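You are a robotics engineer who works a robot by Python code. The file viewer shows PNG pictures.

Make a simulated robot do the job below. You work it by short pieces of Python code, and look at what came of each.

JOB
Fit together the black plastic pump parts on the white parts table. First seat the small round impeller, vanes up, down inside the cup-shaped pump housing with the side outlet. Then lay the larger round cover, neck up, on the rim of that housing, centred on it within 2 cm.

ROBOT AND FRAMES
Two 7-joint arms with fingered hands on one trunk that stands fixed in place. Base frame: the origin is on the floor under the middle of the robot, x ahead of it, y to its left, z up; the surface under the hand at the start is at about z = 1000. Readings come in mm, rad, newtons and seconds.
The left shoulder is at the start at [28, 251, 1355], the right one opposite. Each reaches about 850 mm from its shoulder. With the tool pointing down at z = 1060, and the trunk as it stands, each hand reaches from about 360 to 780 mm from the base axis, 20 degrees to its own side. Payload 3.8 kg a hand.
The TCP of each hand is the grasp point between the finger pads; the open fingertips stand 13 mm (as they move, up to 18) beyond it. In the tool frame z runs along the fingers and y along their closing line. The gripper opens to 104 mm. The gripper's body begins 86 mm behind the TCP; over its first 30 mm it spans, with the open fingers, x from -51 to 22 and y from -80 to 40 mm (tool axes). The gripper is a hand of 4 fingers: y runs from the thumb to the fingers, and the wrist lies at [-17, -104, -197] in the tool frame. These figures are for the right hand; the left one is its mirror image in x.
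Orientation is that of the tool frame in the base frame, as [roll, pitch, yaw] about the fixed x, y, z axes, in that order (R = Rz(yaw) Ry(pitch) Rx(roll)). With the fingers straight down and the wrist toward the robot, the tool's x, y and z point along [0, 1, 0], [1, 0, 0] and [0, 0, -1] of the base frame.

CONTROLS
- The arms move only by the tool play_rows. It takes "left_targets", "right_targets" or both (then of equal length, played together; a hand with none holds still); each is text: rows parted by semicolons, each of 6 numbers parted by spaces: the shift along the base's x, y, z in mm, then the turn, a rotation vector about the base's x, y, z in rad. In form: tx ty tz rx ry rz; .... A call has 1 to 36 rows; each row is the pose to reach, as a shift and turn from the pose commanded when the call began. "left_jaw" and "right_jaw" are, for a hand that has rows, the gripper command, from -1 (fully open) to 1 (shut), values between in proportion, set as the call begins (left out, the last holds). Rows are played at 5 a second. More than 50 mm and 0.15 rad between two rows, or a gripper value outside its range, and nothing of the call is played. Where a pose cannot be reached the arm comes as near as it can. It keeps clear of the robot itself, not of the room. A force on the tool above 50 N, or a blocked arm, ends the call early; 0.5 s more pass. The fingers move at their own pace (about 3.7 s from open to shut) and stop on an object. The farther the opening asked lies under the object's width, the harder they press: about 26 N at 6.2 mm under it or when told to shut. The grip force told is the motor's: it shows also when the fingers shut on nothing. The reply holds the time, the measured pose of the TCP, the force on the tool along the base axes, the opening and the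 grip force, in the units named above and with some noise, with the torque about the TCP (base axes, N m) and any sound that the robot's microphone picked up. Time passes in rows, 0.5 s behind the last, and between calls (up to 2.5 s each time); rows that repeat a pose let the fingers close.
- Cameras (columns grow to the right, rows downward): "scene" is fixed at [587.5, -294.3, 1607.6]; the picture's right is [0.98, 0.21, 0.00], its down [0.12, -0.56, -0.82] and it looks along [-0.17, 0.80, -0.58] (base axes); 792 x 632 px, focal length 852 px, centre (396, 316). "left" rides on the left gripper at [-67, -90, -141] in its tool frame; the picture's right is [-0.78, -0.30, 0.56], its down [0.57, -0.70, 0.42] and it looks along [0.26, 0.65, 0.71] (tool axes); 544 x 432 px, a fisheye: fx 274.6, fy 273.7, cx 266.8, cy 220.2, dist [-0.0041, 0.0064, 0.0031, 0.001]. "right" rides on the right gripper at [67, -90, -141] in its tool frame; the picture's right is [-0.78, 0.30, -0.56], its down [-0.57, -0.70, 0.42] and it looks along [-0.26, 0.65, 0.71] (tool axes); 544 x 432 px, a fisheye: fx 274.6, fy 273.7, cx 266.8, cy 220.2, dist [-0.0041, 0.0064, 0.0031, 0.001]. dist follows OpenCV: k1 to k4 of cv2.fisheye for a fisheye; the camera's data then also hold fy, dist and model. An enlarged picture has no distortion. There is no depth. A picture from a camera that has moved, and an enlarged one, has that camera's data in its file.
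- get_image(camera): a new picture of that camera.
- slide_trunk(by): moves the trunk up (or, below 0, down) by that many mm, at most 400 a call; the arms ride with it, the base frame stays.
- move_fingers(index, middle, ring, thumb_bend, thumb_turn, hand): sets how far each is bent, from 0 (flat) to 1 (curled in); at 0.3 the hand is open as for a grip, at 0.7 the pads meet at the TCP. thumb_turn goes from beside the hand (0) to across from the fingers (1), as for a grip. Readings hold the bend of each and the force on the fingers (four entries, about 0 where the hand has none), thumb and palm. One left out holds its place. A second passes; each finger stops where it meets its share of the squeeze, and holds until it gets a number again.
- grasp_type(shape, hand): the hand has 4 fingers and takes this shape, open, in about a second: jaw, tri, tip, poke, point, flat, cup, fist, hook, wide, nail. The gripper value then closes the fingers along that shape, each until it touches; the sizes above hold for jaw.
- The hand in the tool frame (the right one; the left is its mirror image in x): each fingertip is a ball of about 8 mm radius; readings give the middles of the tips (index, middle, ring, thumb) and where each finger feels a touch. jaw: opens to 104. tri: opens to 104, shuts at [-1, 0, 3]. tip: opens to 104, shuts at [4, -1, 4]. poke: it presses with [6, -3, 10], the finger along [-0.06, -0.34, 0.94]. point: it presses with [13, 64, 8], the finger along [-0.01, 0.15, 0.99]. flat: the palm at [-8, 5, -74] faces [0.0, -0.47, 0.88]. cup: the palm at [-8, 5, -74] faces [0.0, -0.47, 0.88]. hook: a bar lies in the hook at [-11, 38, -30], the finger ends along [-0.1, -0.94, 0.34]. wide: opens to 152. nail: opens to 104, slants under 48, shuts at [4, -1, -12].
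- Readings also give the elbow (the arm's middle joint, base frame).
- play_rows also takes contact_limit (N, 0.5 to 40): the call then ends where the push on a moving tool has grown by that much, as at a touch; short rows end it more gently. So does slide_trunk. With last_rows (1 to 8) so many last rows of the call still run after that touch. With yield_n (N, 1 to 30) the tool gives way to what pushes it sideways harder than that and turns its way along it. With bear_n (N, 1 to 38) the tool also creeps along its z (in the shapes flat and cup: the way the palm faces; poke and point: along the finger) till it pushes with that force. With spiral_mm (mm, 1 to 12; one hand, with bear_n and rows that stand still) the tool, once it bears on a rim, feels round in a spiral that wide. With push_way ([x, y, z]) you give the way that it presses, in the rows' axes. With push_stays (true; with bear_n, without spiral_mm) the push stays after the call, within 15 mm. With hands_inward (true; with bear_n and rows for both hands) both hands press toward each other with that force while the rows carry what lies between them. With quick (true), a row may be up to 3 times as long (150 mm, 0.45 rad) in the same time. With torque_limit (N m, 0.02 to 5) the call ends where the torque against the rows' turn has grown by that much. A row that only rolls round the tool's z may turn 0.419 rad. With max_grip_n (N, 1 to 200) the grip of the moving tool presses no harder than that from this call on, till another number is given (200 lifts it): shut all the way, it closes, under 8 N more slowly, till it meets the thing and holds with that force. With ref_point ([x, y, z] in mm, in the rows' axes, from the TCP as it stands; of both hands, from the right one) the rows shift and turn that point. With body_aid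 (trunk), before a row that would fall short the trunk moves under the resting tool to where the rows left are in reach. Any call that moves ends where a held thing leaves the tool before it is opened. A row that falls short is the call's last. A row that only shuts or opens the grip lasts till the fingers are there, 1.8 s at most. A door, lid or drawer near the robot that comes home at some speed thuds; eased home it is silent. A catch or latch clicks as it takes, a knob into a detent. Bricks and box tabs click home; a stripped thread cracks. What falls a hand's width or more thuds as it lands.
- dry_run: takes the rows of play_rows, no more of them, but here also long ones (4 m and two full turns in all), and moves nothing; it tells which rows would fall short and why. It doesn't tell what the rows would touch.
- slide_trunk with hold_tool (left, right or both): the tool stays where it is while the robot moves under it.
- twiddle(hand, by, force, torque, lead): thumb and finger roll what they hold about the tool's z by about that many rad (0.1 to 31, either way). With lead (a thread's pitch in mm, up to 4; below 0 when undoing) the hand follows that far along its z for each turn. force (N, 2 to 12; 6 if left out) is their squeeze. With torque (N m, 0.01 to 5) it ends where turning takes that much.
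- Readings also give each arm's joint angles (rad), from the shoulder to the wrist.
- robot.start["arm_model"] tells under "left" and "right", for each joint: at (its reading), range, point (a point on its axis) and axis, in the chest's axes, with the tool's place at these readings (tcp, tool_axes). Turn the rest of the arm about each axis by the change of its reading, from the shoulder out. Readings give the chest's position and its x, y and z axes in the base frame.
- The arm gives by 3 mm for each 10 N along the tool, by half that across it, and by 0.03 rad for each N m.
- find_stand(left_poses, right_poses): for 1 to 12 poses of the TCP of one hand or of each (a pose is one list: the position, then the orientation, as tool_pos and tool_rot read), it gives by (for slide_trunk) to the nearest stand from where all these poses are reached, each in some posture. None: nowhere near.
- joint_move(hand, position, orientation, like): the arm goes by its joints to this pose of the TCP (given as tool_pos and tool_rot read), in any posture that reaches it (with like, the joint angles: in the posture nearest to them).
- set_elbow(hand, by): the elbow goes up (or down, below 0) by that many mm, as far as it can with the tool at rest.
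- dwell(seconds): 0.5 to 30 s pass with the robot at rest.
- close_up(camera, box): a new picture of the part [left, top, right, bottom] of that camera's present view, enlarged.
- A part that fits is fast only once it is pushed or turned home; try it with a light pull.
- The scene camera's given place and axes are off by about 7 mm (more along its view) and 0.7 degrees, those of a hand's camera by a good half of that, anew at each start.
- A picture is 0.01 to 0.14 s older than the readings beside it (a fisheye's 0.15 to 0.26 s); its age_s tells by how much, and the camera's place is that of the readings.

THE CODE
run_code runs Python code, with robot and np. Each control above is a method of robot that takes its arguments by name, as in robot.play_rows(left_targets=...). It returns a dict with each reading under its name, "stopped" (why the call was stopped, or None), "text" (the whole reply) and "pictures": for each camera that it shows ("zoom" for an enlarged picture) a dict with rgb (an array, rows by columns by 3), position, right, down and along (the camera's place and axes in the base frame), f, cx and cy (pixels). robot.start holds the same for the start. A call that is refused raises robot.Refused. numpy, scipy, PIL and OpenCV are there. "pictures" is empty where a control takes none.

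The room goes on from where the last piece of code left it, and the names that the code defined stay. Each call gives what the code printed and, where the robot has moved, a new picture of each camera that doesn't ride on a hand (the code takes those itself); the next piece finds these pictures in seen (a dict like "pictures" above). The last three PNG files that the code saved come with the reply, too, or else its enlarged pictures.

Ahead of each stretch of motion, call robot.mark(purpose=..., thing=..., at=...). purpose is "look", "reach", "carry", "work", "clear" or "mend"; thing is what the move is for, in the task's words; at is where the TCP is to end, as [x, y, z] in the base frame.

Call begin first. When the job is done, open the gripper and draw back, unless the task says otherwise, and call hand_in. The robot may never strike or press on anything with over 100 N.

Request:
begin()

```text
The code runs in /workdir/runs/start0.
t: 0.0
left_tool_pos: [358.4, 478.6, 1290.3]
left_tool_rot: [-3.141, 0.001, 1.572]
left_contact_force: [-1.0, -0.5, 0.4]
left_ft_torque: [0.02, 0.01, -0.01]
left_grip_width: 103.5
left_finger_force: 0.1
left_shape: jaw
left_bend: [0.3, 0.3, 0.3, 0.3, 0.98]
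left_finger forces: [0.0, 0.1, 0.0, 0.0, 0.0, 0.0]
left_fingertips: [[-12.0, 58.8, 3.3], [11.0, 60.4, 3.9], [35.3, 60.3, -0.5], [0.1, -60.9, 0.2]]
left_joint angles: [0.038, 1.267, 0.717, 2.121, 1.395, -1.752, 0.342]
left_elbow: [53.6, 564.2, 1276.4]
right_tool_pos: [423.4, 85.9, 1341.4]
right_tool_rot: [-3.141, -0.001, 1.57]
right_contact_force: [-0.1, -0.2, -0.4]
right_ft_torque: [-0.01, -0.01, 0.03]
right_grip_width: 103.5
right_finger_force: 0.1
right_shape: jaw
right_bend: [0.3, 0.3, 0.3, 0.3, 0.98]
right_finger forces: [0.1, 0.0, 0.1, 0.0, 0.1, 0.1]
right_fingertips: [[12.0, 58.7, 3.2], [-11.0, 60.2, 3.7], [-34.8, 58.9, 0.1], [0.3, -60.0, 0.6]]
right_joint angles: [2.019, 0.024, -1.422, 1.644, -1.782, 1.724, -1.555]
right_elbow: [323.2, -229.2, 1493.0]
trunk travel left (down, up): [-505.0, 251.0]
chest position: [11.4, 2.9, 1353.6]
chest axes: [[0.9997, 0.0002, -0.0241], [-0.0002, 1.0, -0.0018], [0.0241, 0.0018, 0.9997]]
at 0 s; pictures: scene
```

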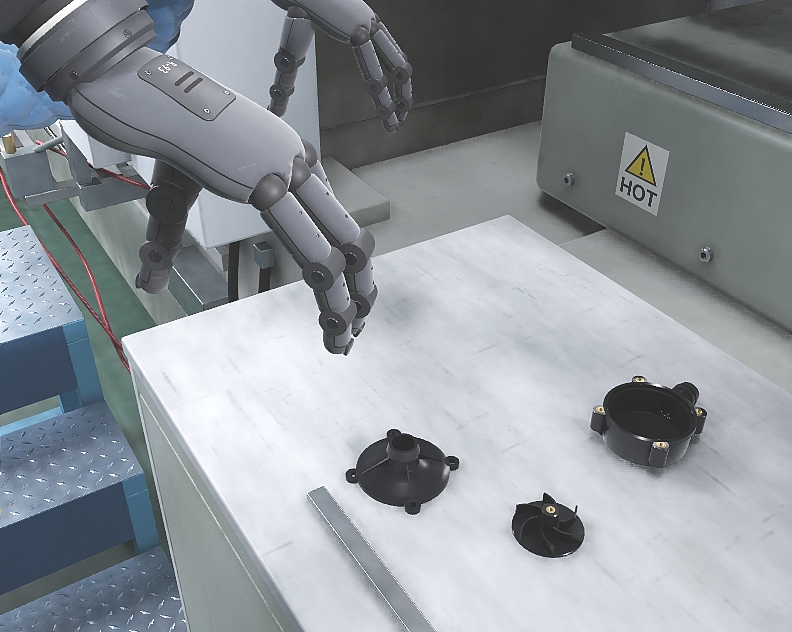

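```python
from PIL import Image
import os
print(robot.start.keys())
print(robot.start['arm_model'])
S=robot.start['pictures']['scene']
print({k:v for k,v in S.items() if k!='rgb'})
def save(p,name): Image.fromarray(np.asarray(p['rgb']).astype('uint8')).save(name)
z1=robot.close_up(camera='scene',box=[335,410,475,525])['pictures']['zoom']; save(z1,'z1.png')
z2=robot.close_up(camera='scene',box=[485,475,615,575])['pictures']['zoom']; save(z2,'z2.png')
z3=robot.close_up(camera='scene',box=[578,362,722,478])['pictures']['zoom']; save(z3,'z3.png')
for z in (z1,z2,z3): print({k:(v if k!='rgb' else v.shape) for k,v in z.items()})
```

```text
dict_keys(['stopped', 'text', 't', 'left_tool_pos', 'left_tool_rot', 'left_contact_force', 'left_ft_torque', 'left_grip_width', 'left_finger_force', 'left_shape', 'left_bend', 'left_finger forces', 'left_fingertips', 'left_joint angles', 'left_elbow', 'right_tool_pos', 'right_tool_rot', 'right_contact_force', 'right_ft_torque', 'right_grip_width', 'right_finger_force', 'right_shape', 'right_bend', 'right_finger forces', 'right_fingertips', 'right_joint angles', 'right_elbow', 'trunk travel left (down, up)', 'chest position', 'chest axes', 'pictures', 'arm_model'])
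{'left': {'at': [0.0391, 1.26781, 0.71803, 2.1197, 1.39469, -1.75214, 0.34208], 'range': [[-1.15192, 2.96706], [-0.40143, 2.56563], [-2.56563, 2.56563], [0.03491, 2.51327], [-2.86234, 2.86234], [-2.00713, 2.00713], [-3.00197, 3.00197]], 'point': [[16.9, 179.2, 1.1], [16.9, 248.2, 1.2], [18.1, 340.6, -27.4], [42.3, 561.9, -74.8], [112.3, 557.4, -3.9], [236.4, 490.2, 141.2], [270.6, 490.3, 98.1]], 'axis': [[0.0, -1.0, -0.0018], [0.9991, 0.0, 0.0413], [-0.0123, -0.955, 0.2964], [0.6871, -0.2234, -0.6914], [-0.6133, 0.3318, -0.7168], [-0.2632, -0.9415, -0.2106], [-0.6218, -0.0014, 0.7831]], 'slides': [False, False, False, False, False, False, False], 'tcp': [345.7, 473.8, -52.7], 'tool_axes': [[0.0005, 1.0, 0.0021], [0.9997, -0.0005, 0.0253], [0.0253, 0.0021, -0.9997]]}, 'right': {'at': [2.01917, 0.02443, -1.42227, 1.64358, -1.78216, 1.72421, -1.55439], 'range': [[-1.15192, 2.96706], [-0.40143, 2.56563], [-2.56563, 2.56563], [0.03491, 2.51327], [-2.86234, 2.86234], [-2.00713, 2.00713], [-3.00197, 3.00197]], 'point': [[16.9, -184.1, 0.5], [16.9, -253.1, 0.3], [103.9, -255.5, 42.4], [305.8, -231.9, 145.0], [321.9, -136.5, 168.9], [300.1, 63.4, 191.9], [334.2, 63.5, 148.8]], 'axis': [[0.0, -1.0, -0.0018], [0.4355, 0.0016, -0.9002], [0.8999, -0.0251, 0.4353], [-0.434, -0.1495, 0.8884], [-0.108, 0.9877, 0.1134], [-0.7835, -0.0143, -0.6213], [0.6213, 0.0033, -0.7836]], 'slides': [False, False, False, False, False, False, False], 'tcp': [409.3, 81.0, -2.0], 'tool_axes': [[-0.0005, 1.0, 0.0038], [0.9997, 0.0004, 0.0246], [0.0246, 0.0038, -0.9997]]}}
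{'position': array([ 587.5, -294.3, 1607.6]), 'right': array([0.9781, 0.208 , 0.    ]), 'down': array([ 0.1196, -0.5626, -0.818 ]), 'along': array([-0.1701,  0.8001, -0.5752]), 'f': 852.0, 'cx': 396.0, 'cy': 316.0, 'age_s': 0.031}
{'position': array([ 587.5, -294.3, 1607.6]), 'right': array([0.9781, 0.208 , 0.    ]), 'down': array([ 0.1196, -0.5626, -0.818 ]), 'along': array([-0.1701,  0.8001, -0.5752]), 'f': 4682.6, 'cx': 346.5, 'cy': -516.6, 'age_s': 0.031, 'rgb': (632, 792, 3)}
{'position': array([ 587.5, -294.3, 1607.6]), 'right': array([0.9781, 0.208 , 0.    ]), 'down': array([ 0.1196, -0.5626, -0.818 ]), 'along': array([-0.1701,  0.8001, -0.5752]), 'f': 5191.0, 'cx': -542.2, 'cy': -957.3, 'age_s': 0.031, 'rgb': (632, 792, 3)}
{'position': array([ 587.5, -294.3, 1607.6]), 'right': array([0.9781, 0.208 , 0.    ]), 'down': array([ 0.1196, -0.5626, -0.818 ]), 'along': array([-0.1701,  0.8001, -0.5752]), 'f': 4642.2, 'cx': -987.9, 'cy': -250.6, 'age_s': 0.031, 'rgb': (632, 792, 3)}
at 0 s; pictures: z1.png, z2.png, z3.png
```

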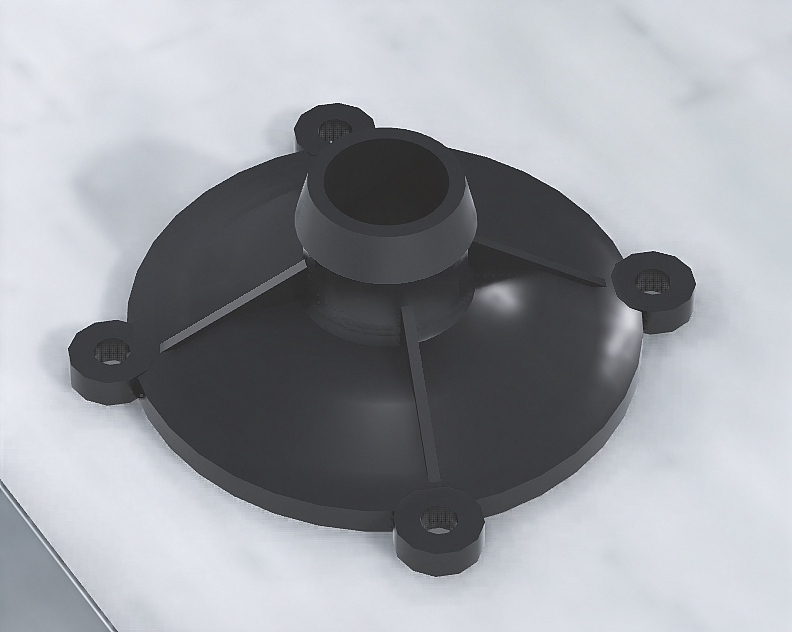

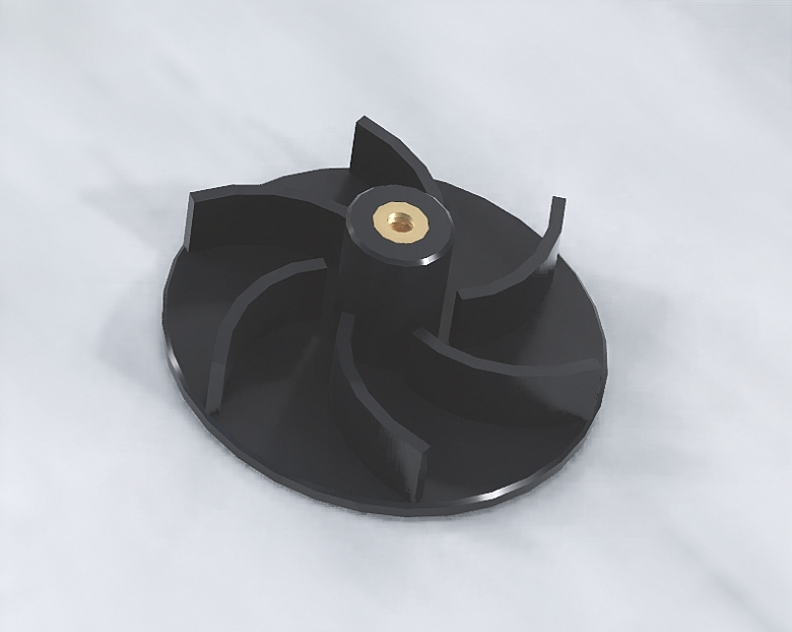

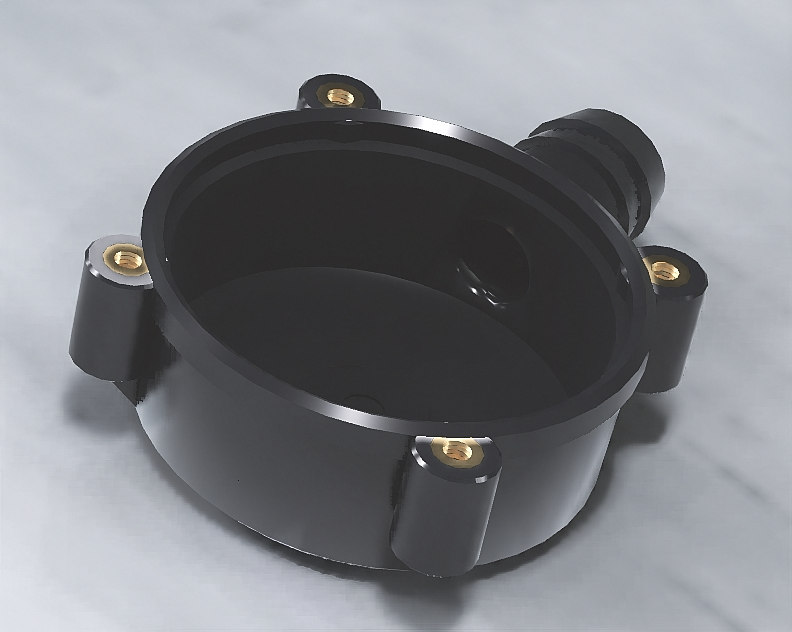

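```python
L=robot.get_image(camera='left')['pictures']['left']; save(L,'L.png')
R=robot.get_image(camera='right')['pictures']['right']; save(R,'R.png')
for z in (L,R): print({k:(v if k!='rgb' else v.shape) for k,v in z.items()})
def ray(p,u,v):
    x=(u-p['cx'])/p['f']; y=(v-p['cy'])/p.get('fy',p['f'])
    if p.get('dist') is not None:
        import cv2
        xy=cv2.fisheye.undistortPoints(np.array([[[x,y]]],float),np.eye(3),np.array(p['dist'],float))[0,0]
        x,y=xy
    d=np.array(p['right'])*x+np.array(p['down'])*y+np.array(p['along'])
    return d/np.linalg.norm(d)
def onz(p,u,v,z):
    d=ray(p,u,v); o=np.array(p['position']); return o+d*(z-o[2])/d[2]
print(onz(z1,385,340,1000),onz(z2,385,345,1000),onz(z3,370,410,1000))
```

```text
{'position': array([ 268.5,  411.2, 1431.7]), 'right': array([-0.2962, -0.7763, -0.5563]), 'down': array([-0.702 ,  0.5719, -0.4244]), 'along': array([ 0.6477,  0.2649, -0.7144]), 'f': 274.6, 'cx': 266.8, 'cy': 220.2, 'fy': 273.7, 'dist': array([-0.0041,  0.0064,  0.0031,  0.001 ]), 'model': 'fisheye', 'age_s': 0.181, 'rgb': (432, 544, 3)}
{'position': array([ 333.7,  152.8, 1480.8]), 'right': array([ 0.2982, -0.7771,  0.5543]), 'down': array([-0.7019, -0.572 , -0.4244]), 'along': array([ 0.6468, -0.2625, -0.716 ]), 'f': 274.6, 'cx': 266.8, 'cy': 220.2, 'fy': 273.7, 'dist': array([-0.0041,  0.0064,  0.0031,  0.001 ]), 'model': 'fisheye', 'age_s': 0.186, 'rgb': (432, 544, 3)}
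[ 469.99387526  291.55018373 1000.        ] [ 614.44586569  247.66146261 1000.        ] [ 704.36798007  391.73468322 1000.        ]
at 0 s; pictures: L.png, R.png
```

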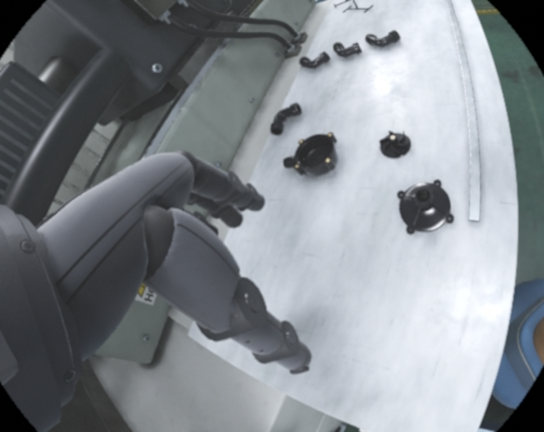

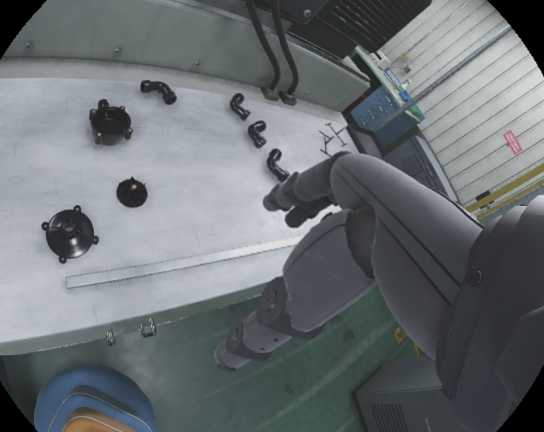

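```python
zl=robot.close_up(camera='left',box=[275,110,465,250])['pictures']['zoom']; save(zl,'zl.png')
zr=robot.close_up(camera='right',box=[25,90,175,275])['pictures']['zoom']; save(zr,'zr.png')
for z in (zl,zr): print({k:(v if k!='rgb' else v.shape) for k,v in z.items()})
```

```text
{'position': array([ 268.5,  411.2, 1431.7]), 'right': array([-0.2962, -0.7763, -0.5563]), 'down': array([-0.702 ,  0.5719, -0.4244]), 'along': array([ 0.6477,  0.2649, -0.7144]), 'f': 594.1, 'cx': -18.1, 'cy': 388.9, 'age_s': 0.181, 'rgb': (544, 544, 3)}
{'position': array([ 333.7,  152.8, 1480.8]), 'right': array([ 0.2982, -0.7771,  0.5543]), 'down': array([-0.7019, -0.572 , -0.4244]), 'along': array([ 0.6468, -0.2625, -0.716 ]), 'f': 538.0, 'cx': 730.1, 'cy': 393.5, 'age_s': 0.186, 'rgb': (544, 544, 3)}
at 0 s; pictures: zl.png, zr.png
```

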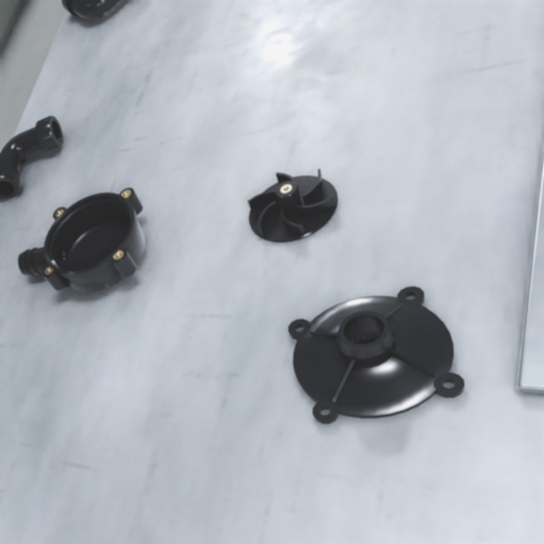

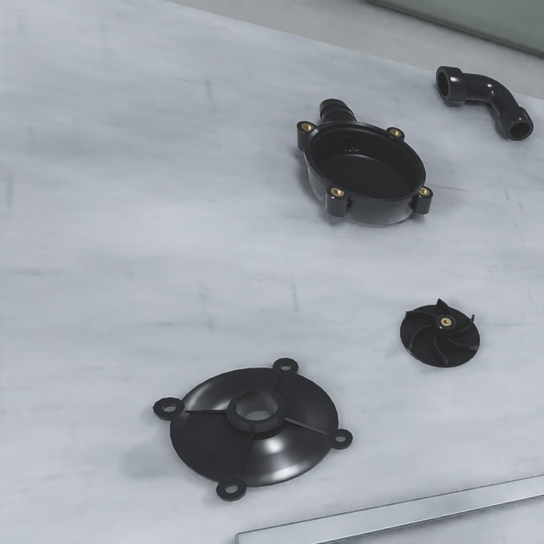

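```python
np.set_printoptions(precision=2,suppress=True,linewidth=160)
def tri(obs):
    A=np.zeros((3,3));b=np.zeros(3)
    for p,u,v in obs:
        d=ray(p,u,v);M=np.eye(3)-np.outer(d,d);A+=M;b+=M@p['position']
    X=np.linalg.solve(A,b)
    res=[np.linalg.norm(np.cross(ray(p,u,v),X-p['position'])) for p,u,v in obs]
    return X,np.array(res)
OBS={
'h-x':[(z3,127,259),(zl,119,255),(zr,337,192)],
'h+y':[(z3,340,97),(zl,48,271),(zr,306,127)],
'h+x':[(z3,664,270),(zl,59,213),(zr,395,133)],
'h-y':[(z3,457,450),(zl,127,193),(zr,424,192)],
'imp':[(z2,401,221),(zl,286,188),(zr,446,322)],
'c-x':[(z1,112,351),(zl,449,384),(zr,231,489)],
'c+y':[(z1,335,131),(zl,325,412),(zr,169,408)],
'c+x':[(z1,653,281),(zl,299,328),(zr,286,367)],
'c-y':[(z1,439,519),(zl,411,296),(zr,341,438)],
'neck':[(z1,386,181),(zl,364,329),(zr,257,406)],
}
for k,o in OBS.items():
    print(k,*tri(o),tri(o[1:])[0],tri(o[:2])[0],tri(o[::2])[0])
```

```text
h-x [ 655.29  389.56 1035.46] [3.66 3.31 3.9 ] [ 648.    388.58 1045.66] [ 656.48  387.2  1035.33] [ 656.76  395.2  1028.37]
h+y [ 695.48  449.13 1034.22] [4.31 4.21 4.21] [ 686.65  446.78 1045.49] [ 696.88  446.76 1034.25] [ 697.38  455.93 1026.15]
h+x [ 753.31  409.12 1034.48] [4.14 4.07 4.11] [ 743.37  407.66 1045.47] [ 754.44  406.64 1034.75] [ 755.71  415.01 1026.97]
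h-y [ 713.14  349.86 1035.62] [3.77 3.75 4.32] [ 703.49  349.56 1046.94] [ 714.31  347.12 1035.92] [ 715.39  355.48 1027.99]
imp [ 615.45  257.07 1022.04] [3.68 3.37 3.74] [ 609.64  258.85 1031.97] [ 616.35  254.49 1022.26] [ 616.11  260.68 1015.52]
c-x [ 424.14  280.95 1001.32] [2.84 2.04 2.84] [ 423.    282.06 1008.56] [ 424.6   279.1  1000.84] [423.2  284.07 996.08]
c+y [ 450.65  345.9  1000.49] [2.71 1.96 2.68] [ 449.1   346.09 1007.52] [451.19 344.31 999.88] [449.98 349.52 995.32]
c+x [ 515.66  319.45 1000.75] [3.1  2.58 2.92] [ 512.96  320.03 1008.58] [ 516.41  317.61 1000.44] [515.33 322.95 995.19]
c-y [ 488.99  254.56 1001.39] [3.21 2.22 3.14] [ 486.76  256.16 1009.35] [ 489.42  252.45 1001.07] [488.6  257.44 996.18]
neck [ 469.73  299.68 1034.7 ] [2.85 2.28 2.95] [ 467.6   300.5  1042.01] [ 470.49  297.74 1034.25] [ 469.19  303.25 1029.21]
at 0 s; pictures: none, as the robot has not moved
```

```python
from scipy.optimize import least_squares
from scipy.spatial.transform import Rotation as Ro
def camR(p): 
    M=np.array([p['right'],p['down'],p['along']],float).T
    U,_,Vt=np.linalg.svd(M); return U@Vt
def corr(p,c):
    # c: 3 shift (camera frame), 3 rotvec (camera frame)
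    q=dict(p); M=camR(p); q['position']=np.array(p['position'])+M@c[:3]
    M2=M@Ro.from_rotvec(c[3:]).as_matrix(); q['right'],q['down'],q['along']=M2.T
    return q
def proj(p,X):
    X=np.atleast_2d(X); c=(X-p['position'])@np.array([p['right'],p['down'],p['along']]).T
    if p.get('dist') is not None:
        r=np.hypot(c[:,0],c[:,1]); th=np.arctan2(r,c[:,2]); k=p['dist']
        td=th*(1+k[0]*th**2+k[1]*th**4+k[2]*th**6+k[3]*th**8)
        return np.c_[p['f']*td*c[:,0]/r+p['cx'],p['fy']*td*c[:,1]/r+p['cy']]
    return np.c_[p['f']*c[:,0]/c[:,2]+p['cx'],p['f']*c[:,1]/c[:,2]+p['cy']]
for z in (z1,z2,z3,S): z['cam']=0
zl['cam']=1; zr['cam']=2; L['cam']=1; R['cam']=2
def bundle(OBS,extra=None):
    keys=list(OBS)
    x0=np.r_[np.zeros(18),np.concatenate([tri(OBS[k])[0] for k in keys])]
    def f(x):
        C=x[:18].reshape(3,6); P=dict(zip(keys,x[18:].reshape(-1,3))); r=[]
        r+=list(C[0]/np.array([3.5,3.5,6,.007,.007,.007]))
        for i in (1,2): r+=list(C[i]/np.array([2.3,2.3,3,.0045,.0045,.0045]))
        for k in keys:
            for p,u,v in OBS[k]:
                s=2.0 if p['cam']==0 else p['f']/600*0.9
                r+=list((proj(corr(p,C[p['cam']]),P[k])[0]-[u,v])/s)
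        for pre in 'hc':
            zs=np.array([P[pre+s][2] for s in('-x','+y','+x','-y')]); r+=list((zs-zs.mean())/0.2)
        if extra: r+=list(extra(C,P))
        return np.array(r)
    s=least_squares(f,x0,x_scale='jac')
    cov=np.linalg.inv(s.jac.T@s.jac); sd=np.sqrt(np.diag(cov))
    return s.x[:18].reshape(3,6),dict(zip(keys,s.x[18:].reshape(-1,3))),dict(zip(keys,sd[18:].reshape(-1,3))),s.cost
C,P,SD,cost=bundle(OBS)
print(cost);print(C*[1,1,1,57.3,57.3,57.3])
for k in P: print(k,P[k],SD[k])
def rpy(yaw): return [np.pi,0,np.pi/2+yaw]
for yaw in (-0.4,-0.2,0,0.2,0.4,0.6):
    r=robot.find_stand(left_poses=[[704,399,1020]+rpy(yaw),[704,399,1100]+rpy(yaw)])
    print(yaw,r['text'])
```

```text
5.907671984532287
[[ 1.34  0.39  4.27  0.36 -0.05 -0.42]
 [ 0.23  0.69  1.48 -0.16 -0.   -0.  ]
 [ 1.47  0.25 -1.98 -0.09  0.14  0.23]]
h-x [ 653.95  390.61 1038.79] [3.65 2.69 4.38]
h+y [ 693.32  449.07 1038.69] [4.02 3.07 4.39]
h+x [ 750.98  409.49 1038.74] [4.42 2.91 4.39]
h-y [ 711.71  351.21 1038.81] [4.04 2.57 4.38]
imp [ 614.45  258.64 1024.95] [3.23 2.23 4.32]
c-x [ 424.01  282.62 1004.14] [2.33 2.15 4.51]
c+y [ 450.32  347.03 1004.12] [2.47 2.37 4.52]
c+x [ 515.02  320.8  1004.13] [2.75 2.3  4.52]
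c-y [ 488.59  256.28 1004.15] [2.56 2.13 4.51]
neck [ 469.38  301.22 1037.37] [2.46 2.15 4.21]
-0.4 by: None
-0.2 by: -300.0
0 by: -300.0
0.2 by: -300.0
0.4 by: -300.0
0.6 by: -300.0
at 0 s; pictures: scene
```

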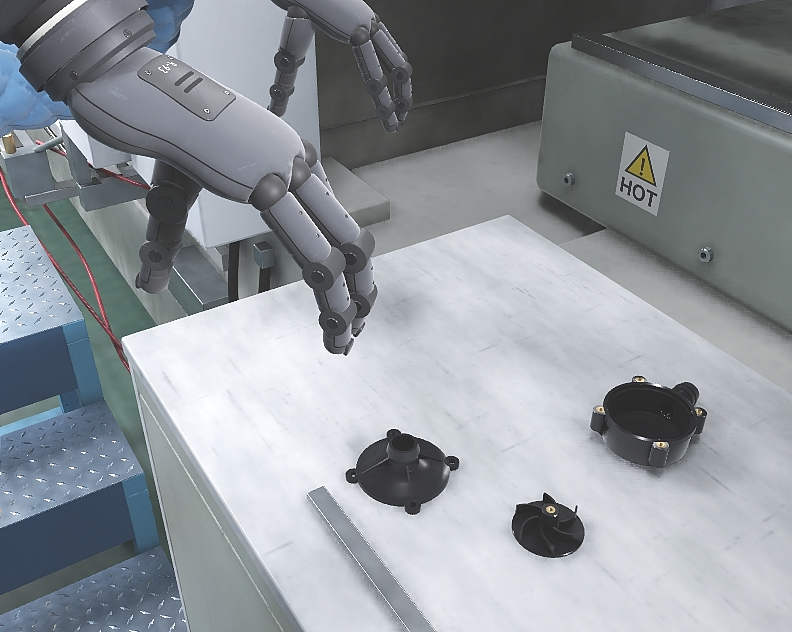

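```python
p0=np.array(robot.start['left_tool_pos'])
def row(t,r): return ' '.join('%.2f'%a for a in t)+' '+' '.join('%.4f'%a for a in r)
for yaw in (0,0.2,0.4):
  for tilt in (0,0.1):
    rv=(Ro.from_rotvec([0,0,yaw])*Ro.from_rotvec([0,-tilt,0])).as_rotvec()
    rows=';'.join(row(np.array(t)-p0,rv) for t in ([614,258,1080],[614,258,1020],[614,258,1080],[702,400,1080],[702,400,1025]))
    print(yaw,tilt,robot.dry_run(left_targets=rows)['text'])
for z in (1020,1050,1080):
    print(z,robot.find_stand(left_poses=[[702,400,z]+rpy(0.2)])['text'])
for x in (660,680,690):
    print(x,robot.find_stand(left_poses=[[x,400,1080]+rpy(0.2)])['text'])
```

```text
0 0 every row is in reach
left fingertips at the last pose, as now bent (base frame): [[760.0, 386.0, 1024.0], [761.0, 409.0, 1023.0], [761.0, 433.0, 1027.0], [641.0, 399.0, 1026.0]]
0 0.1 every row is in reach
left fingertips at the last pose, as now bent (base frame): [[760.0, 386.0, 1030.0], [761.0, 409.0, 1029.0], [761.0, 433.0, 1033.0], [641.0, 399.0, 1020.0]]
0.2 0 every row is in reach
left fingertips at the last pose, as now bent (base frame): [[761.0, 398.0, 1024.0], [757.0, 421.0, 1023.0], [753.0, 445.0, 1027.0], [642.0, 387.0, 1026.0]]
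0.2 0.1 every row is in reach
left fingertips at the last pose, as now bent (base frame): [[761.0, 398.0, 1030.0], [758.0, 421.0, 1029.0], [752.0, 445.0, 1033.0], [642.0, 387.0, 1020.0]]
0.4 0 every row is in reach
left fingertips at the last pose, as now bent (base frame): [[760.0, 410.0, 1024.0], [752.0, 432.0, 1023.0], [742.0, 454.0, 1027.0], [646.0, 375.0, 1026.0]]
0.4 0.1 every row is in reach
left fingertips at the last pose, as now bent (base frame): [[760.0, 410.0, 1030.0], [752.0, 432.0, 1029.0], [742.0, 454.0, 1033.0], [646.0, 375.0, 1020.0]]
1020 by: -300.0
1050 by: -300.0
1080 by: -200.0
660 by: -200.0
680 by: -200.0
690 by: -200.0
at 0 s; pictures: scene
```

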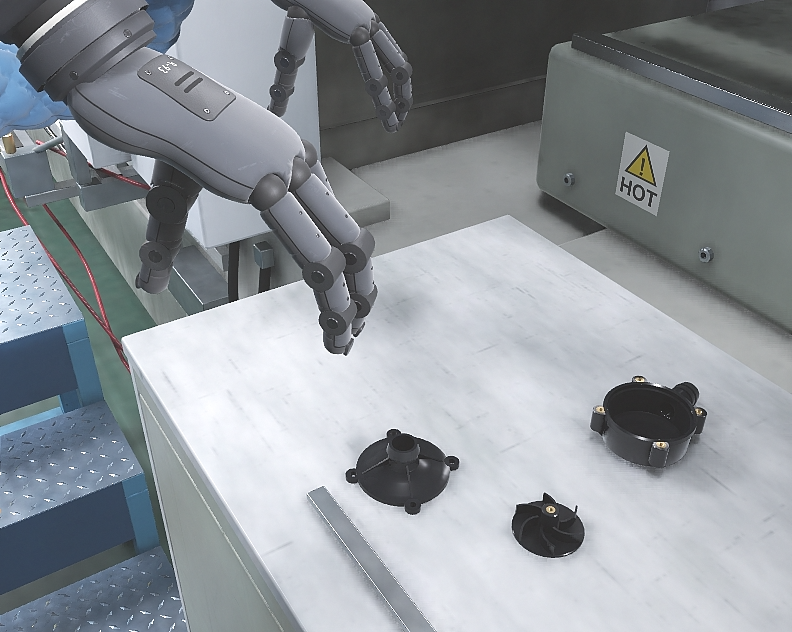

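```python
for yaw in (0,0.2):
  for x in (710,720,730,740):
    rv=[0,0,yaw]
    rows=';'.join(row(np.array(t)-p0,rv) for t in ([614,258,1080],[x,400,1080],[x,400,1020]))
    print(yaw,x,robot.dry_run(left_targets=rows)['text'])
Z1,Z2,Z3=[corr(z,C[0]) for z in (z1,z2,z3)]
def fitcirc(p,pts,cxy=None,z=None):
    def f(x):
        if cxy is None: c=x[:2];zz=z;r=x[2]
        else: c=cxy;zz=x[0];r=x[1]
        return [np.linalg.norm(onz(p,u,v,zz)[:2]-c)-r for u,v in pts]
    if cxy is None: x0=np.r_[np.mean([onz(p,u,v,z)[:2] for u,v in pts],0),20]
    else: x0=[1020,30]
    s=least_squares(f,x0); return s.x,np.abs(s.fun).max()
hc=np.mean([P['h'+s] for s in('-x','+y','+x','-y')],0); cc=np.mean([P['c'+s] for s in('-x','+y','+x','-y')],0); ic=P['imp']
print(hc,cc,ic)
print('hub top',fitcirc(Z2,[(346,222),(455,225),(400,185),(402,265)],ic[:2]))
print('disc top',fitcirc(Z2,[(164,310),(606,360),(330,167),(420,507),(500,493),(230,430),(520,222)],ic[:2]))
print('vane tips top',fitcirc(Z2,[(191,194),(361,119),(559,198),(600,363),(424,449),(219,364)],ic[:2]))
print('vane inner top',fitcirc(Z2,[(324,262),(346,314),(420,331),(460,294)],ic[:2]))
print('h rim outer',fitcirc(Z3,[(142,230),(350,108),(655,315),(450,436),(250,378),(550,163),(600,400)],hc[:2]))
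print('h rim inner',fitcirc(Z3,[(163,235),(350,121),(634,310),(450,421),(350,408),(440,134)],hc[:2]))
print('h step inner',fitcirc(Z3,[(350,150),(176,250),(240,170),(500,185),(615,320)],hc[:2]))
print('h floor',fitcirc(Z3,[(195,300),(320,266),(450,292),(530,345),(568,392)],hc[:2]))
print('h bottom',fitcirc(Z3,[(140,420),(250,530),(380,568),(520,550),(598,470)],hc[:2]))
print('h floor centre', [onz(Z3,361,410,z) for z in (1000,1003,1006,1009)])
print('neck top outer',fitcirc(Z1,[(307,180),(466,183),(386,127),(386,237)],cc[:2]))
print('neck barb',fitcirc(Z1,[(295,218),(477,220),(386,284)],cc[:2]))
print('neck base',fitcirc(Z1,[(305,285),(470,287),(388,343)],cc[:2]))
print('cover edge top',fitcirc(Z1,[(128,305),(200,190),(560,190),(370,510),(250,485),(560,462)],cc[:2]))
print('cover edge bottom',fitcirc(Z1,[(370,532),(250,505),(560,482),(160,432),(625,410)],cc[:2]))
for u,v in [(324,262),(346,314),(420,331),(460,294)]:
    q=onz(Z2,u,v,1013)-ic; print(q,np.degrees(np.arctan2(q[1],q[0])))
```

```text
0 710 every row is in reach
left fingertips at the last pose, as now bent (base frame): [[768.0, 386.0, 1019.0], [769.0, 409.0, 1018.0], [769.0, 433.0, 1022.0], [649.0, 399.0, 1021.0]]
0 720 every row is in reach
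left fingertips at the last pose, as now bent (base frame): [[778.0, 386.0, 1019.0], [779.0, 409.0, 1018.0], [779.0, 433.0, 1022.0], [659.0, 399.0, 1021.0]]
0 730 left hand would fall short: row 3 (row 3: the arm is stretched; short by 50.0 mm and 0.0 rad; the last pose is in reach with the trunk moved by -50.0 mm; with body_aid the robot looks for a place from which the rows are in reach)
left fingertips at the last pose, as now bent (base frame): [[788.0, 386.0, 1019.0], [789.0, 409.0, 1018.0], [789.0, 433.0, 1022.0], [669.0, 399.0, 1021.0]]
0 740 left hand would fall short: row 2, 3 (row 2: the arm is stretched; short by 11.0 mm and 0.0 rad; the last pose is in reach with the trunk moved by -100.0 mm; with body_aid the robot looks for a place from which the rows are in reach)
left fingertips at the last pose, as now bent (base frame): [[798.0, 386.0, 1019.0], [799.0, 409.0, 1018.0], [799.0, 433.0, 1022.0], [679.0, 399.0, 1021.0]]
0.2 710 every row is in reach
left fingertips at the last pose, as now bent (base frame): [[769.0, 398.0, 1019.0], [765.0, 421.0, 1018.0], [761.0, 445.0, 1022.0], [650.0, 387.0, 1021.0]]
0.2 720 every row is in reach
left fingertips at the last pose, as now bent (base frame): [[779.0, 398.0, 1019.0], [775.0, 421.0, 1018.0], [771.0, 445.0, 1022.0], [660.0, 387.0, 1021.0]]
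0.2 730 left hand would fall short: row 3 (row 3: the arm is stretched; short by 10.0 mm and 0.0 rad; the last pose is in reach with the trunk moved by -50.0 mm; with body_aid the robot looks for a place from which the rows are in reach)
left fingertips at the last pose, as now bent (base frame): [[789.0, 398.0, 1019.0], [785.0, 421.0, 1018.0], [781.0, 445.0, 1022.0], [670.0, 387.0, 1021.0]]
0.2 740 left hand would fall short: row 2, 3 (row 2: the arm is stretched; short by 5.0 mm and 0.0 rad; the last pose is in reach with the trunk moved by -50.0 mm; with body_aid the robot looks for a place from which the rows are in reach)
left fingertips at the last pose, as now bent (base frame): [[799.0, 398.0, 1019.0], [795.0, 421.0, 1018.0], [791.0, 445.0, 1022.0], [680.0, 387.0, 1021.0]]
[ 702.49  400.09 1038.76] [ 469.48  301.68 1004.13] [ 614.45  258.64 1024.95]
hub top (array([1024.15,    7.96]), np.float64(0.08536957789113409))
disc top (array([1001.18,   32.75]), np.float64(0.8608715311352206))
vane tips top (array([1012.49,   32.28]), np.float64(0.3651194207403421))
vane inner top (array([1012.19,   10.19]), np.float64(0.08023607128867916))
h rim outer (array([1039.07,   46.03]), np.float64(0.6542622639224902))
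h rim inner (array([1038.64,   42.14]), np.float64(0.3479685683562792))
h step inner (array([1033.9 ,   39.41]), np.float64(0.6825128472266044))
h floor (array([1004.82,   38.99]), np.float64(0.5010006739131754))
h bottom (array([1003.13,   43.11]), np.float64(0.46225286090049167))
h floor centre [array([ 702.84,  402.92, 1000.  ]), array([ 702.27,  399.48, 1003.  ]), array([ 701.7 ,  396.04, 1006.  ]), array([ 701.13,  392.6 , 1009.  ])]
neck top outer (array([1036.86,   13.92]), np.float64(0.0728604830746189))
neck barb (array([1027.75,   16.04]), np.float64(0.05808624379483618))
neck base (array([1012.13,   14.71]), np.float64(0.37607677263481776))
cover edge top (array([1004.04,   46.48]), np.float64(0.48673802101308183))
cover edge bottom (array([997.55,  45.48]), np.float64(0.2720897627144083))
[-10.2    0.59 -11.95] 176.68747050948377
[ -6.22  -8.86 -11.95] -125.08289810641521
[  4.69  -9.75 -11.95] -64.30973950571125
[ 10.05  -1.28 -11.95] -7.258750826555912
at 0 s; pictures: scene
```

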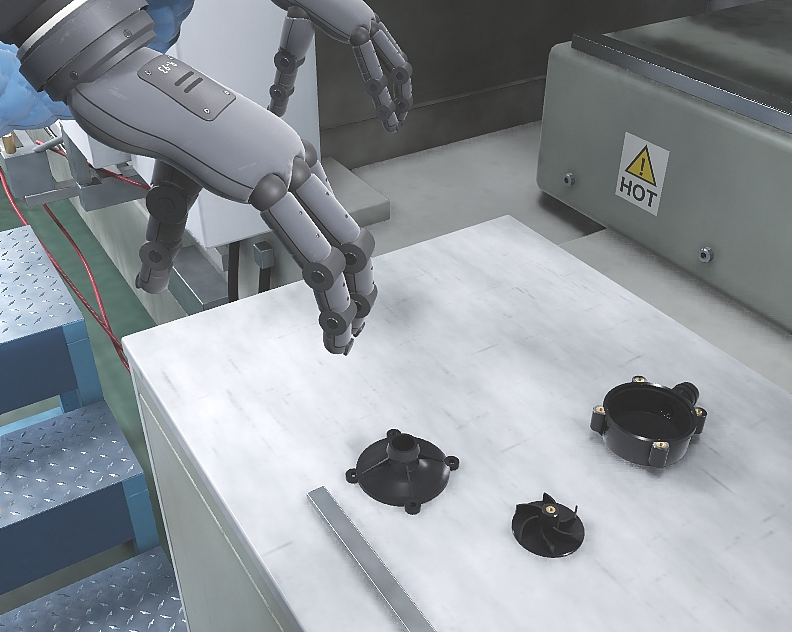

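```python
R0=Ro.from_euler('xyz',[np.pi,0,np.pi/2])
def Ry(yaw): return Ro.from_rotvec([0,0,yaw])*R0
cmd={'p':p0.copy(),'R':R0}
def jaw(w): return float(np.clip(1-2*w/104,-1,1))
def show(r):
    print('\n'.join(l for l in r['text'].split('\n') if not l.startswith('right_')))
def mkrows(pts,Rt=None,n=10,ease=True,bez=True):
    # Bezier through control points from the commanded pose, eased in time
    cp=np.array([cmd['p']]+[np.array(q,float) for q in pts])
    u=np.linspace(0,1,400)
    from scipy.special import comb
    m=len(cp)-1
    B=sum(comb(m,i)*(u**i*(1-u)**(m-i))[:,None]*cp[i] for i in range(m+1))
    sl=np.r_[0,np.cumsum(np.linalg.norm(np.diff(B,axis=0),axis=1))]
    t=np.arange(1,n+1)/n
    s=(1-np.cos(np.pi*t))/2 if ease else t
    Q=np.array([np.interp(s*sl[-1],sl,B[:,k]) for k in range(3)]).T
    rv=((Rt if Rt is not None else cmd['R'])*cmd['R'].inv()).as_rotvec()
    return ';'.join(row(q-cmd['p'],rv*si) for q,si in zip(Q,s)),Q
def go(pts,Rt=None,n=10,ease=True,**kw):
    global last
    rows,Q=mkrows(pts,Rt,n,ease)
    r=robot.play_rows(left_targets=rows,**kw)
    if r['stopped']: cmd['p']=np.array(r['left_tool_pos'],float)
    else: cmd['p']=Q[-1].copy()
    if Rt is not None: cmd['R']=Rt
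    last=r; return r
tgt=[613.5,258.5,1070]
robot.mark(purpose='reach',thing='small round impeller',at=[613.5,258.5,1025])
r=robot.grasp_type(shape='tri',hand='left'); show(r)
r=go([[590,280,1200],tgt],Ry(0.2),n=16,left_jaw=jaw(38)); show(r)
```

```text
t: 0.9
left_tool_pos: [358.2, 478.5, 1290.7]
left_tool_rot: [-3.141, 0.001, 1.572]
left_contact_force: [-0.5, 0.2, 2.0]
left_ft_torque: [0.0, -0.03, 0.0]
left_grip_width: 103.9
left_finger_force: 0.0
left_shape: tri
left_bend: [0.3, 0.3, 0.92, 0.3, 0.98]
left_finger forces: [0.0, 0.0, 0.0, 0.0, 0.0, 0.0]
left_fingertips: [[-12.0, 58.8, 3.3], [11.0, 60.4, 3.9], [29.5, -8.7, -49.1], [0.1, -60.9, 0.2]]
left_joint angles: [0.04, 1.269, 0.719, 2.119, 1.396, -1.754, 0.342]
left_elbow: [53.6, 564.2, 1276.4]
trunk travel left (down, up): [-505.0, 251.0]
chest position: [11.4, 2.9, 1353.6]
chest axes: [[0.9997, -0.0001, -0.0241], [0.0, 1.0, -0.0018], [0.0241, 0.0018, 0.9997]]
t: 5.9
left_tool_pos: [612.5, 256.6, 1071.9]
left_tool_rot: [-3.139, -0.002, 1.772]
left_contact_force: [1.0, 0.2, -0.2]
left_ft_torque: [0.02, 0.0, 0.03]
left_grip_width: 36.0
left_finger_force: 0.0
left_shape: tri
left_bend: [0.55, 0.55, 0.95, 0.56, 1.0]
left_finger forces: [0.0, 0.0, 0.0, 0.0, 0.0, 0.0]
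left_fingertips: [[-9.2, 25.3, 5.4], [11.2, 26.4, 3.7], [29.9, -7.3, -54.8], [-0.4, -27.5, 3.7]]
left_joint angles: [0.885, 0.548, -0.723, 1.562, 0.466, -1.464, 0.778]
left_elbow: [259.3, 401.8, 1186.7]
left joints allow a turn about the tool's z of: [1.745, -1.745]
trunk travel left (down, up): [-505.0, 251.0]
chest position: [12.6, 2.1, 1355.3]
chest axes: [[0.9997, 0.0, -0.025], [0.0, 1.0, -0.001], [0.025, 0.001, 0.9997]]
at 6 s; pictures: scene
```

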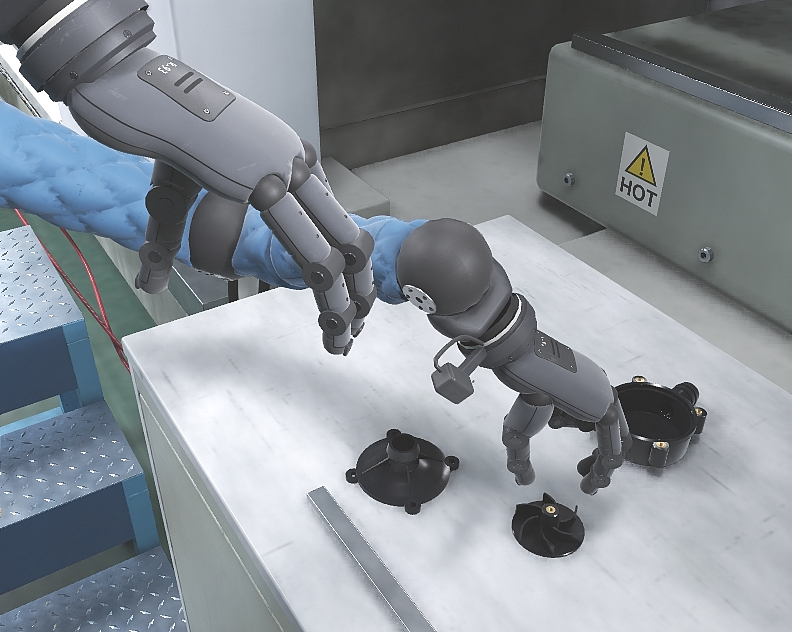

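```python
r=robot.get_image(camera='left'); L2=r['pictures']['left']; save(L2,'L2.png'); print(r['text'])
print({k:(v if k!='rgb' else v.shape) for k,v in L2.items()})
u,v=proj(L2,ic-[0,0,5])[0]; print(u,v)
zl2=robot.close_up(camera='left',box=[int(u-75),int(v-75),int(u+75),int(v+75)])['pictures']['zoom']; save(zl2,'zl2.png'); zl2['cam']=1
z4=robot.close_up(camera='scene',box=[480,420,650,565])['pictures']['zoom']; save(z4,'z4.png'); z4['cam']=0
print(proj(corr(zl2,C[1]),ic),proj(zl2,ic),zl2['f'])
def tips(r):
    Rm=Ro.from_euler('xyz',r['left_tool_rot']); return np.array(r['left_tool_pos'])+Rm.apply(np.array(r['left_fingertips']))
print(tips(last)); print(proj(corr(z4,C[0]),tips(last))); print(proj(corr(zl2,C[1]),tips(last)))
hov1=last
```

```text
taken
{'position': array([ 537.5,  172.2, 1212.6]), 'right': array([-0.14, -0.82, -0.56]), 'down': array([-0.8 ,  0.42, -0.42]), 'along': array([ 0.58,  0.39, -0.72]), 'f': 274.6, 'cx': 266.8, 'cy': 220.2, 'fy': 273.7, 'dist': array([-0.  ,  0.01,  0.  ,  0.  ]), 'model': 'fisheye', 'age_s': 0.204, 'rgb': (432, 544, 3)}
298.8485426664348 289.14139100880504
[[246.98 231.74]] [[247.29 235.45]] 850.5
[[ 639.11  252.65 1066.42]
 [ 636.12  272.86 1068.15]
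 [ 599.53  284.36 1126.78]
 [ 585.62  250.72 1068.27]]
[[480.85 287.4 ]
 [470.46 207.33]
 [323.13 -76.42]
 [209.76 244.87]]
[[ 160.44   76.43]
 [  86.97  118.74]
 [-167.03  219.11]
 [ 203.74  307.64]]
at 6 s; pictures: L2.png, zl2.png, z4.png
```

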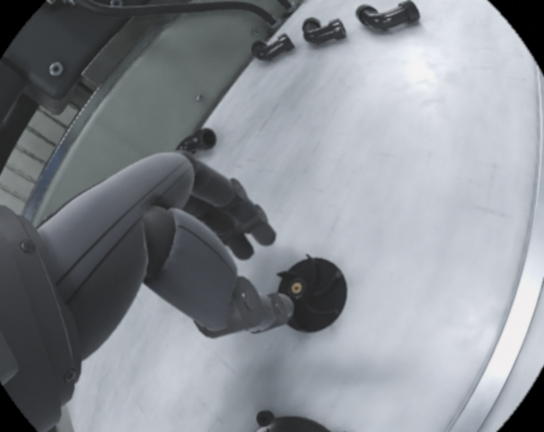

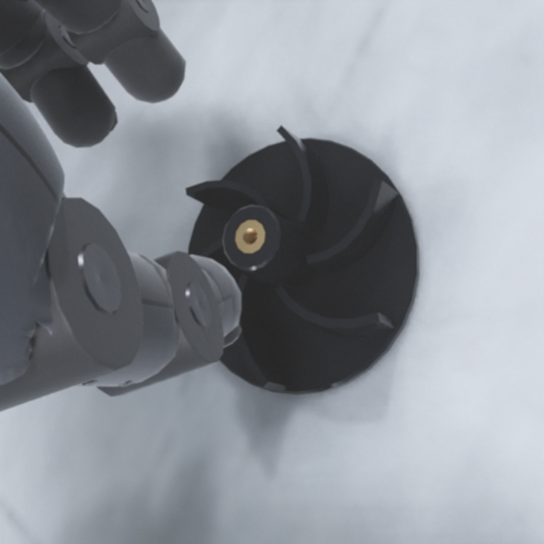

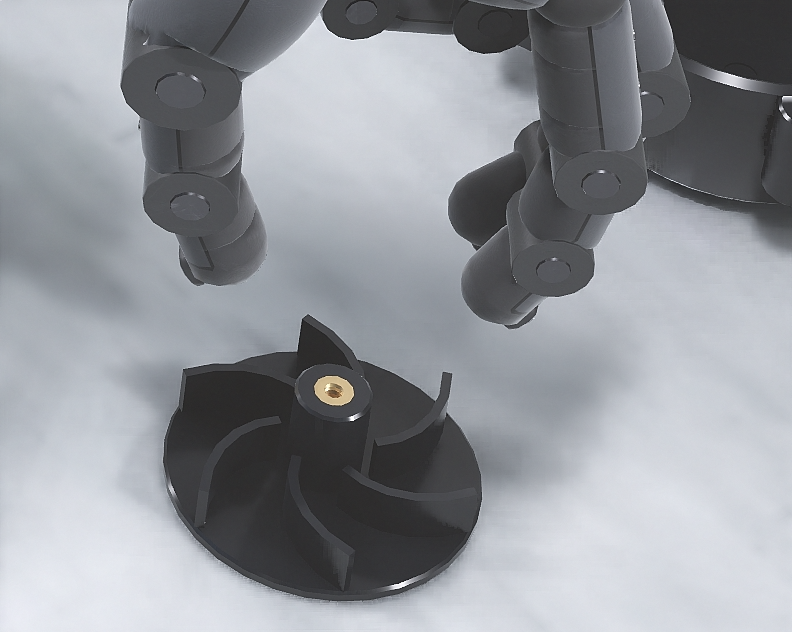

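```python
Rs=Ro.from_euler('xyz',robot.start['left_tool_rot'])
cam_off=Rs.inv().apply(L['position']-p0); cam_rot=Rs.inv().as_matrix()@camR(L)
print(cam_off,cam_rot.T)
def tool_from_cam(p):
    Rm=Ro.from_matrix(camR(p)@cam_rot.T); return p['position']-Rm.apply(cam_off),Rm
def tool_now(n=5):
    ps=[robot.get_image(camera='left')['pictures']['left'] for _ in range(n)]
    T=[tool_from_cam(p) for p in ps]
    return np.mean([t[0] for t in T],0),Ro.concatenate([t[1] for t in T]).mean(),np.std([t[0] for t in T],0)
tp,tR,sd=tool_now(); print(tp,tR.as_euler('xyz').round(4).tolist(),sd)
T1=tp+tR.apply(np.array(hov1['left_fingertips']))
from PIL import ImageDraw
def bright(p,g=0.6): return Image.fromarray((255*(np.asarray(p['rgb'])/255.)**g).astype('uint8'))
OBS['imp']=OBS['imp'][:3]+[(zl2,250,236)]
OBS['v1']=[(z2,600,363),(zl2,281,128)]
OBS['v2']=[(z2,559,198),(zl2,187,190)]
OBS['v3']=[(z2,424,449),(zl2,383,182)]
OBS['v4']=[(z2,219,364),(zl2,379,318)]
TIPOBS=[(z4,T1[0],499,287,3),(z4,T1[1],485,208,3),(z4,T1[3],228,247,3),(zl2,T1[0],153,70,3),(zl2,T1[1],84,114,3)]
def extra(C,P):
    r=[]
    for p,X,u,v,s in TIPOBS: r+=list((proj(corr(p,C[p['cam']]),X)[0]-[u,v])/s)
    return r
C,P,SD,cost=bundle(OBS,extra)
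print(cost);print(C*[1,1,1,57.3,57.3,57.3]); print(np.array(extra(C,P)))
for k in P: print(k,P[k],SD[k])
def circ3(c,r,n=60):
    a=np.linspace(0,2*np.pi,n); return np.c_[c[0]+r*np.cos(a),c[1]+r*np.sin(a),np.full(n,c[2])]
def ball(p,c,r=8,n=40):
    d=c-p['position']; d/=np.linalg.norm(d); e=np.cross(d,[0,0,1]); e/=np.linalg.norm(e); f=np.cross(d,e)
    a=np.linspace(0,2*np.pi,n); return c+r*(np.outer(np.cos(a),e)+np.outer(np.sin(a),f))
def overlay(p,name,circles=(),balls=()):
    q=corr(p,C[p['cam']]); im=bright(p); d=ImageDraw.Draw(im)
    for c,r in circles: d.line([tuple(x) for x in proj(q,circ3(c,r))],fill=(255,0,0))
    for c in balls: d.line([tuple(x) for x in proj(q,ball(q,c))],fill=(0,255,0))
    im.save(name)
ic=P['imp']
for p,n in ((z4,'o1.png'),(zl2,'o2.png')): overlay(p,n,[(ic,8),(ic-[0,0,23.5],32.8)],T1[[0,1,3]])
```

```text
[ -67.43  -90.06 -141.28] [[-0.78 -0.3   0.56]
 [ 0.57 -0.7   0.42]
 [ 0.26  0.65  0.71]]
[ 611.84  256.26 1071.09] [-3.1383, -0.001, 1.7713] [0. 0. 0.]
13.173043065963729
[[-1.51  1.03  5.34  0.38 -0.09 -0.17]
 [ 0.66  2.79  1.04 -0.04  0.36 -0.05]
 [ 1.42  1.79 -3.3  -0.35  0.14  0.21]]
[-0.21  0.04  0.81 -0.33 -0.45 -0.52  1.29  0.65 -0.18  0.1 ]
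h-x [ 649.97  388.14 1038.71] [0.67 1.11 1.16]
h+y [ 689.27  446.2  1038.59] [0.84 1.24 1.17]
h+x [ 746.63  406.5  1038.63] [0.87 1.21 1.17]
h-y [ 707.44  348.61 1038.71] [0.68 1.1  1.16]
imp [ 610.35  256.33 1025.52] [0.44 0.88 1.09]
c-x [ 420.38  280.94 1005.06] [0.71 1.   1.19]
c+y [ 446.72  345.06 1005.02] [0.69 1.05 1.19]
c+x [ 511.15  318.66 1005.02] [0.61 1.   1.18]
c-y [ 484.7   254.44 1005.05] [0.62 0.96 1.18]
neck [ 465.77  299.44 1038.05] [0.62 0.95 1.17]
v1 [ 640.84  245.95 1013.61] [0.48 0.88 1.14]
v2 [ 633.85  277.01 1014.1 ] [0.51 1.08 1.32]
v3 [ 616.47  223.9  1014.07] [0.45 0.81 1.09]
v4 [ 586.53  234.65 1012.92] [0.46 0.89 1.24]
at 6 s; pictures: o1.png, o2.png
```

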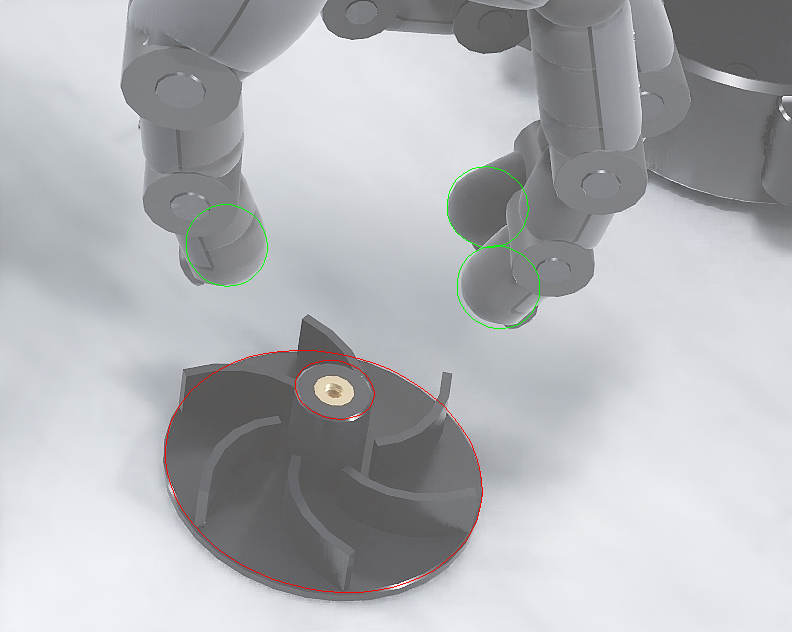

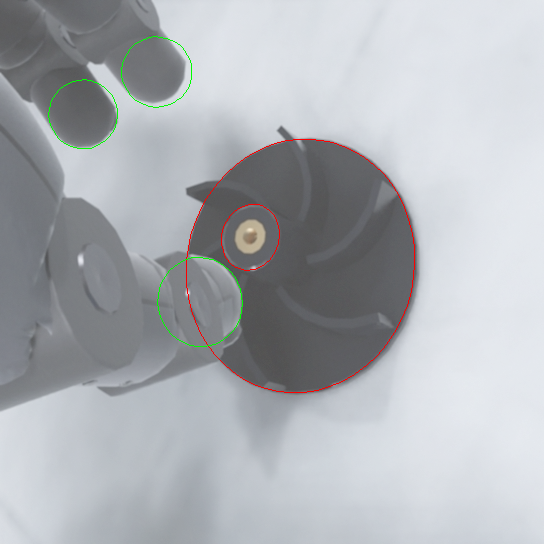

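```python
cmd['p']=tp.copy()
g=[609.7,255.2,1025.8]
robot.mark(purpose='reach',thing='small round impeller',at=g)
r=go([g],n=8,left_jaw=jaw(26),contact_limit=3); show(r); print(r['stopped'])
def look(center,half_s=75,half_l=80):
    Lp=robot.get_image(camera='left')['pictures']['left']; Lp['cam']=1
    u,v=proj(corr(Lp,C[1]),center)[0]
    a=robot.close_up(camera='left',box=[max(0,int(u-half_l)),max(0,int(v-half_l)),min(544,int(u+half_l)),min(432,int(v+half_l))])['pictures']['zoom']; a['cam']=1
    u,v=proj(corr(S,C[0]),center)[0]
    b=robot.close_up(camera='scene',box=[int(u-half_s),int(v-half_s*.8),int(u+half_s),int(v+half_s*.8)])['pictures']['zoom']; b['cam']=0
    return Lp,a,b
Lp,a,b=look(ic,66,85)
tp,tR=tool_from_cam(Lp); T=tp+tR.apply(np.array(r['left_fingertips'])); print(tp,T)
for p,n in ((b,'o1.png'),(a,'o2.png')): overlay(p,n,[(ic,8),(ic-[0,0,23.5],32.8)],T[[0,1,3]])
```

```text
t: 8.2
left_tool_pos: [610.1, 255.1, 1026.4]
left_tool_rot: [-3.137, -0.002, 1.772]
left_contact_force: [1.3, -0.4, 0.6]
left_ft_torque: [-0.02, 0.01, 0.0]
left_grip_width: 27.4
left_finger_force: 0.1
left_shape: tri
left_bend: [0.6, 0.6, 0.95, 0.59, 1.0]
left_finger forces: [0.1, 0.0, 0.0, 0.0, 0.0, 0.0]
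left_fingertips: [[-9.1, 20.2, 3.7], [10.9, 21.6, 3.8], [29.9, -7.3, -54.8], [0.2, -22.2, 4.1]]
left_joint angles: [0.813, 0.538, -0.738, 1.52, 0.419, -1.37, 0.794]
left_elbow: [247.8, 399.8, 1166.4]
left joints allow a turn about the tool's z of: [1.745, -1.571]
trunk travel left (down, up): [-505.0, 251.0]
chest position: [12.6, 2.1, 1355.3]
chest axes: [[0.9997, 0.0, -0.025], [0.0, 1.0, -0.001], [0.025, 0.001, 0.9997]]
None
[ 608.93  256.99 1025.3 ] [[ 630.53  252.15 1021.51]
 [ 627.87  272.02 1021.42]
 [ 595.97  284.81 1080.15]
 [ 587.13  252.7  1021.29]]
at 8 s; pictures: scene, o1.png, o2.png
```

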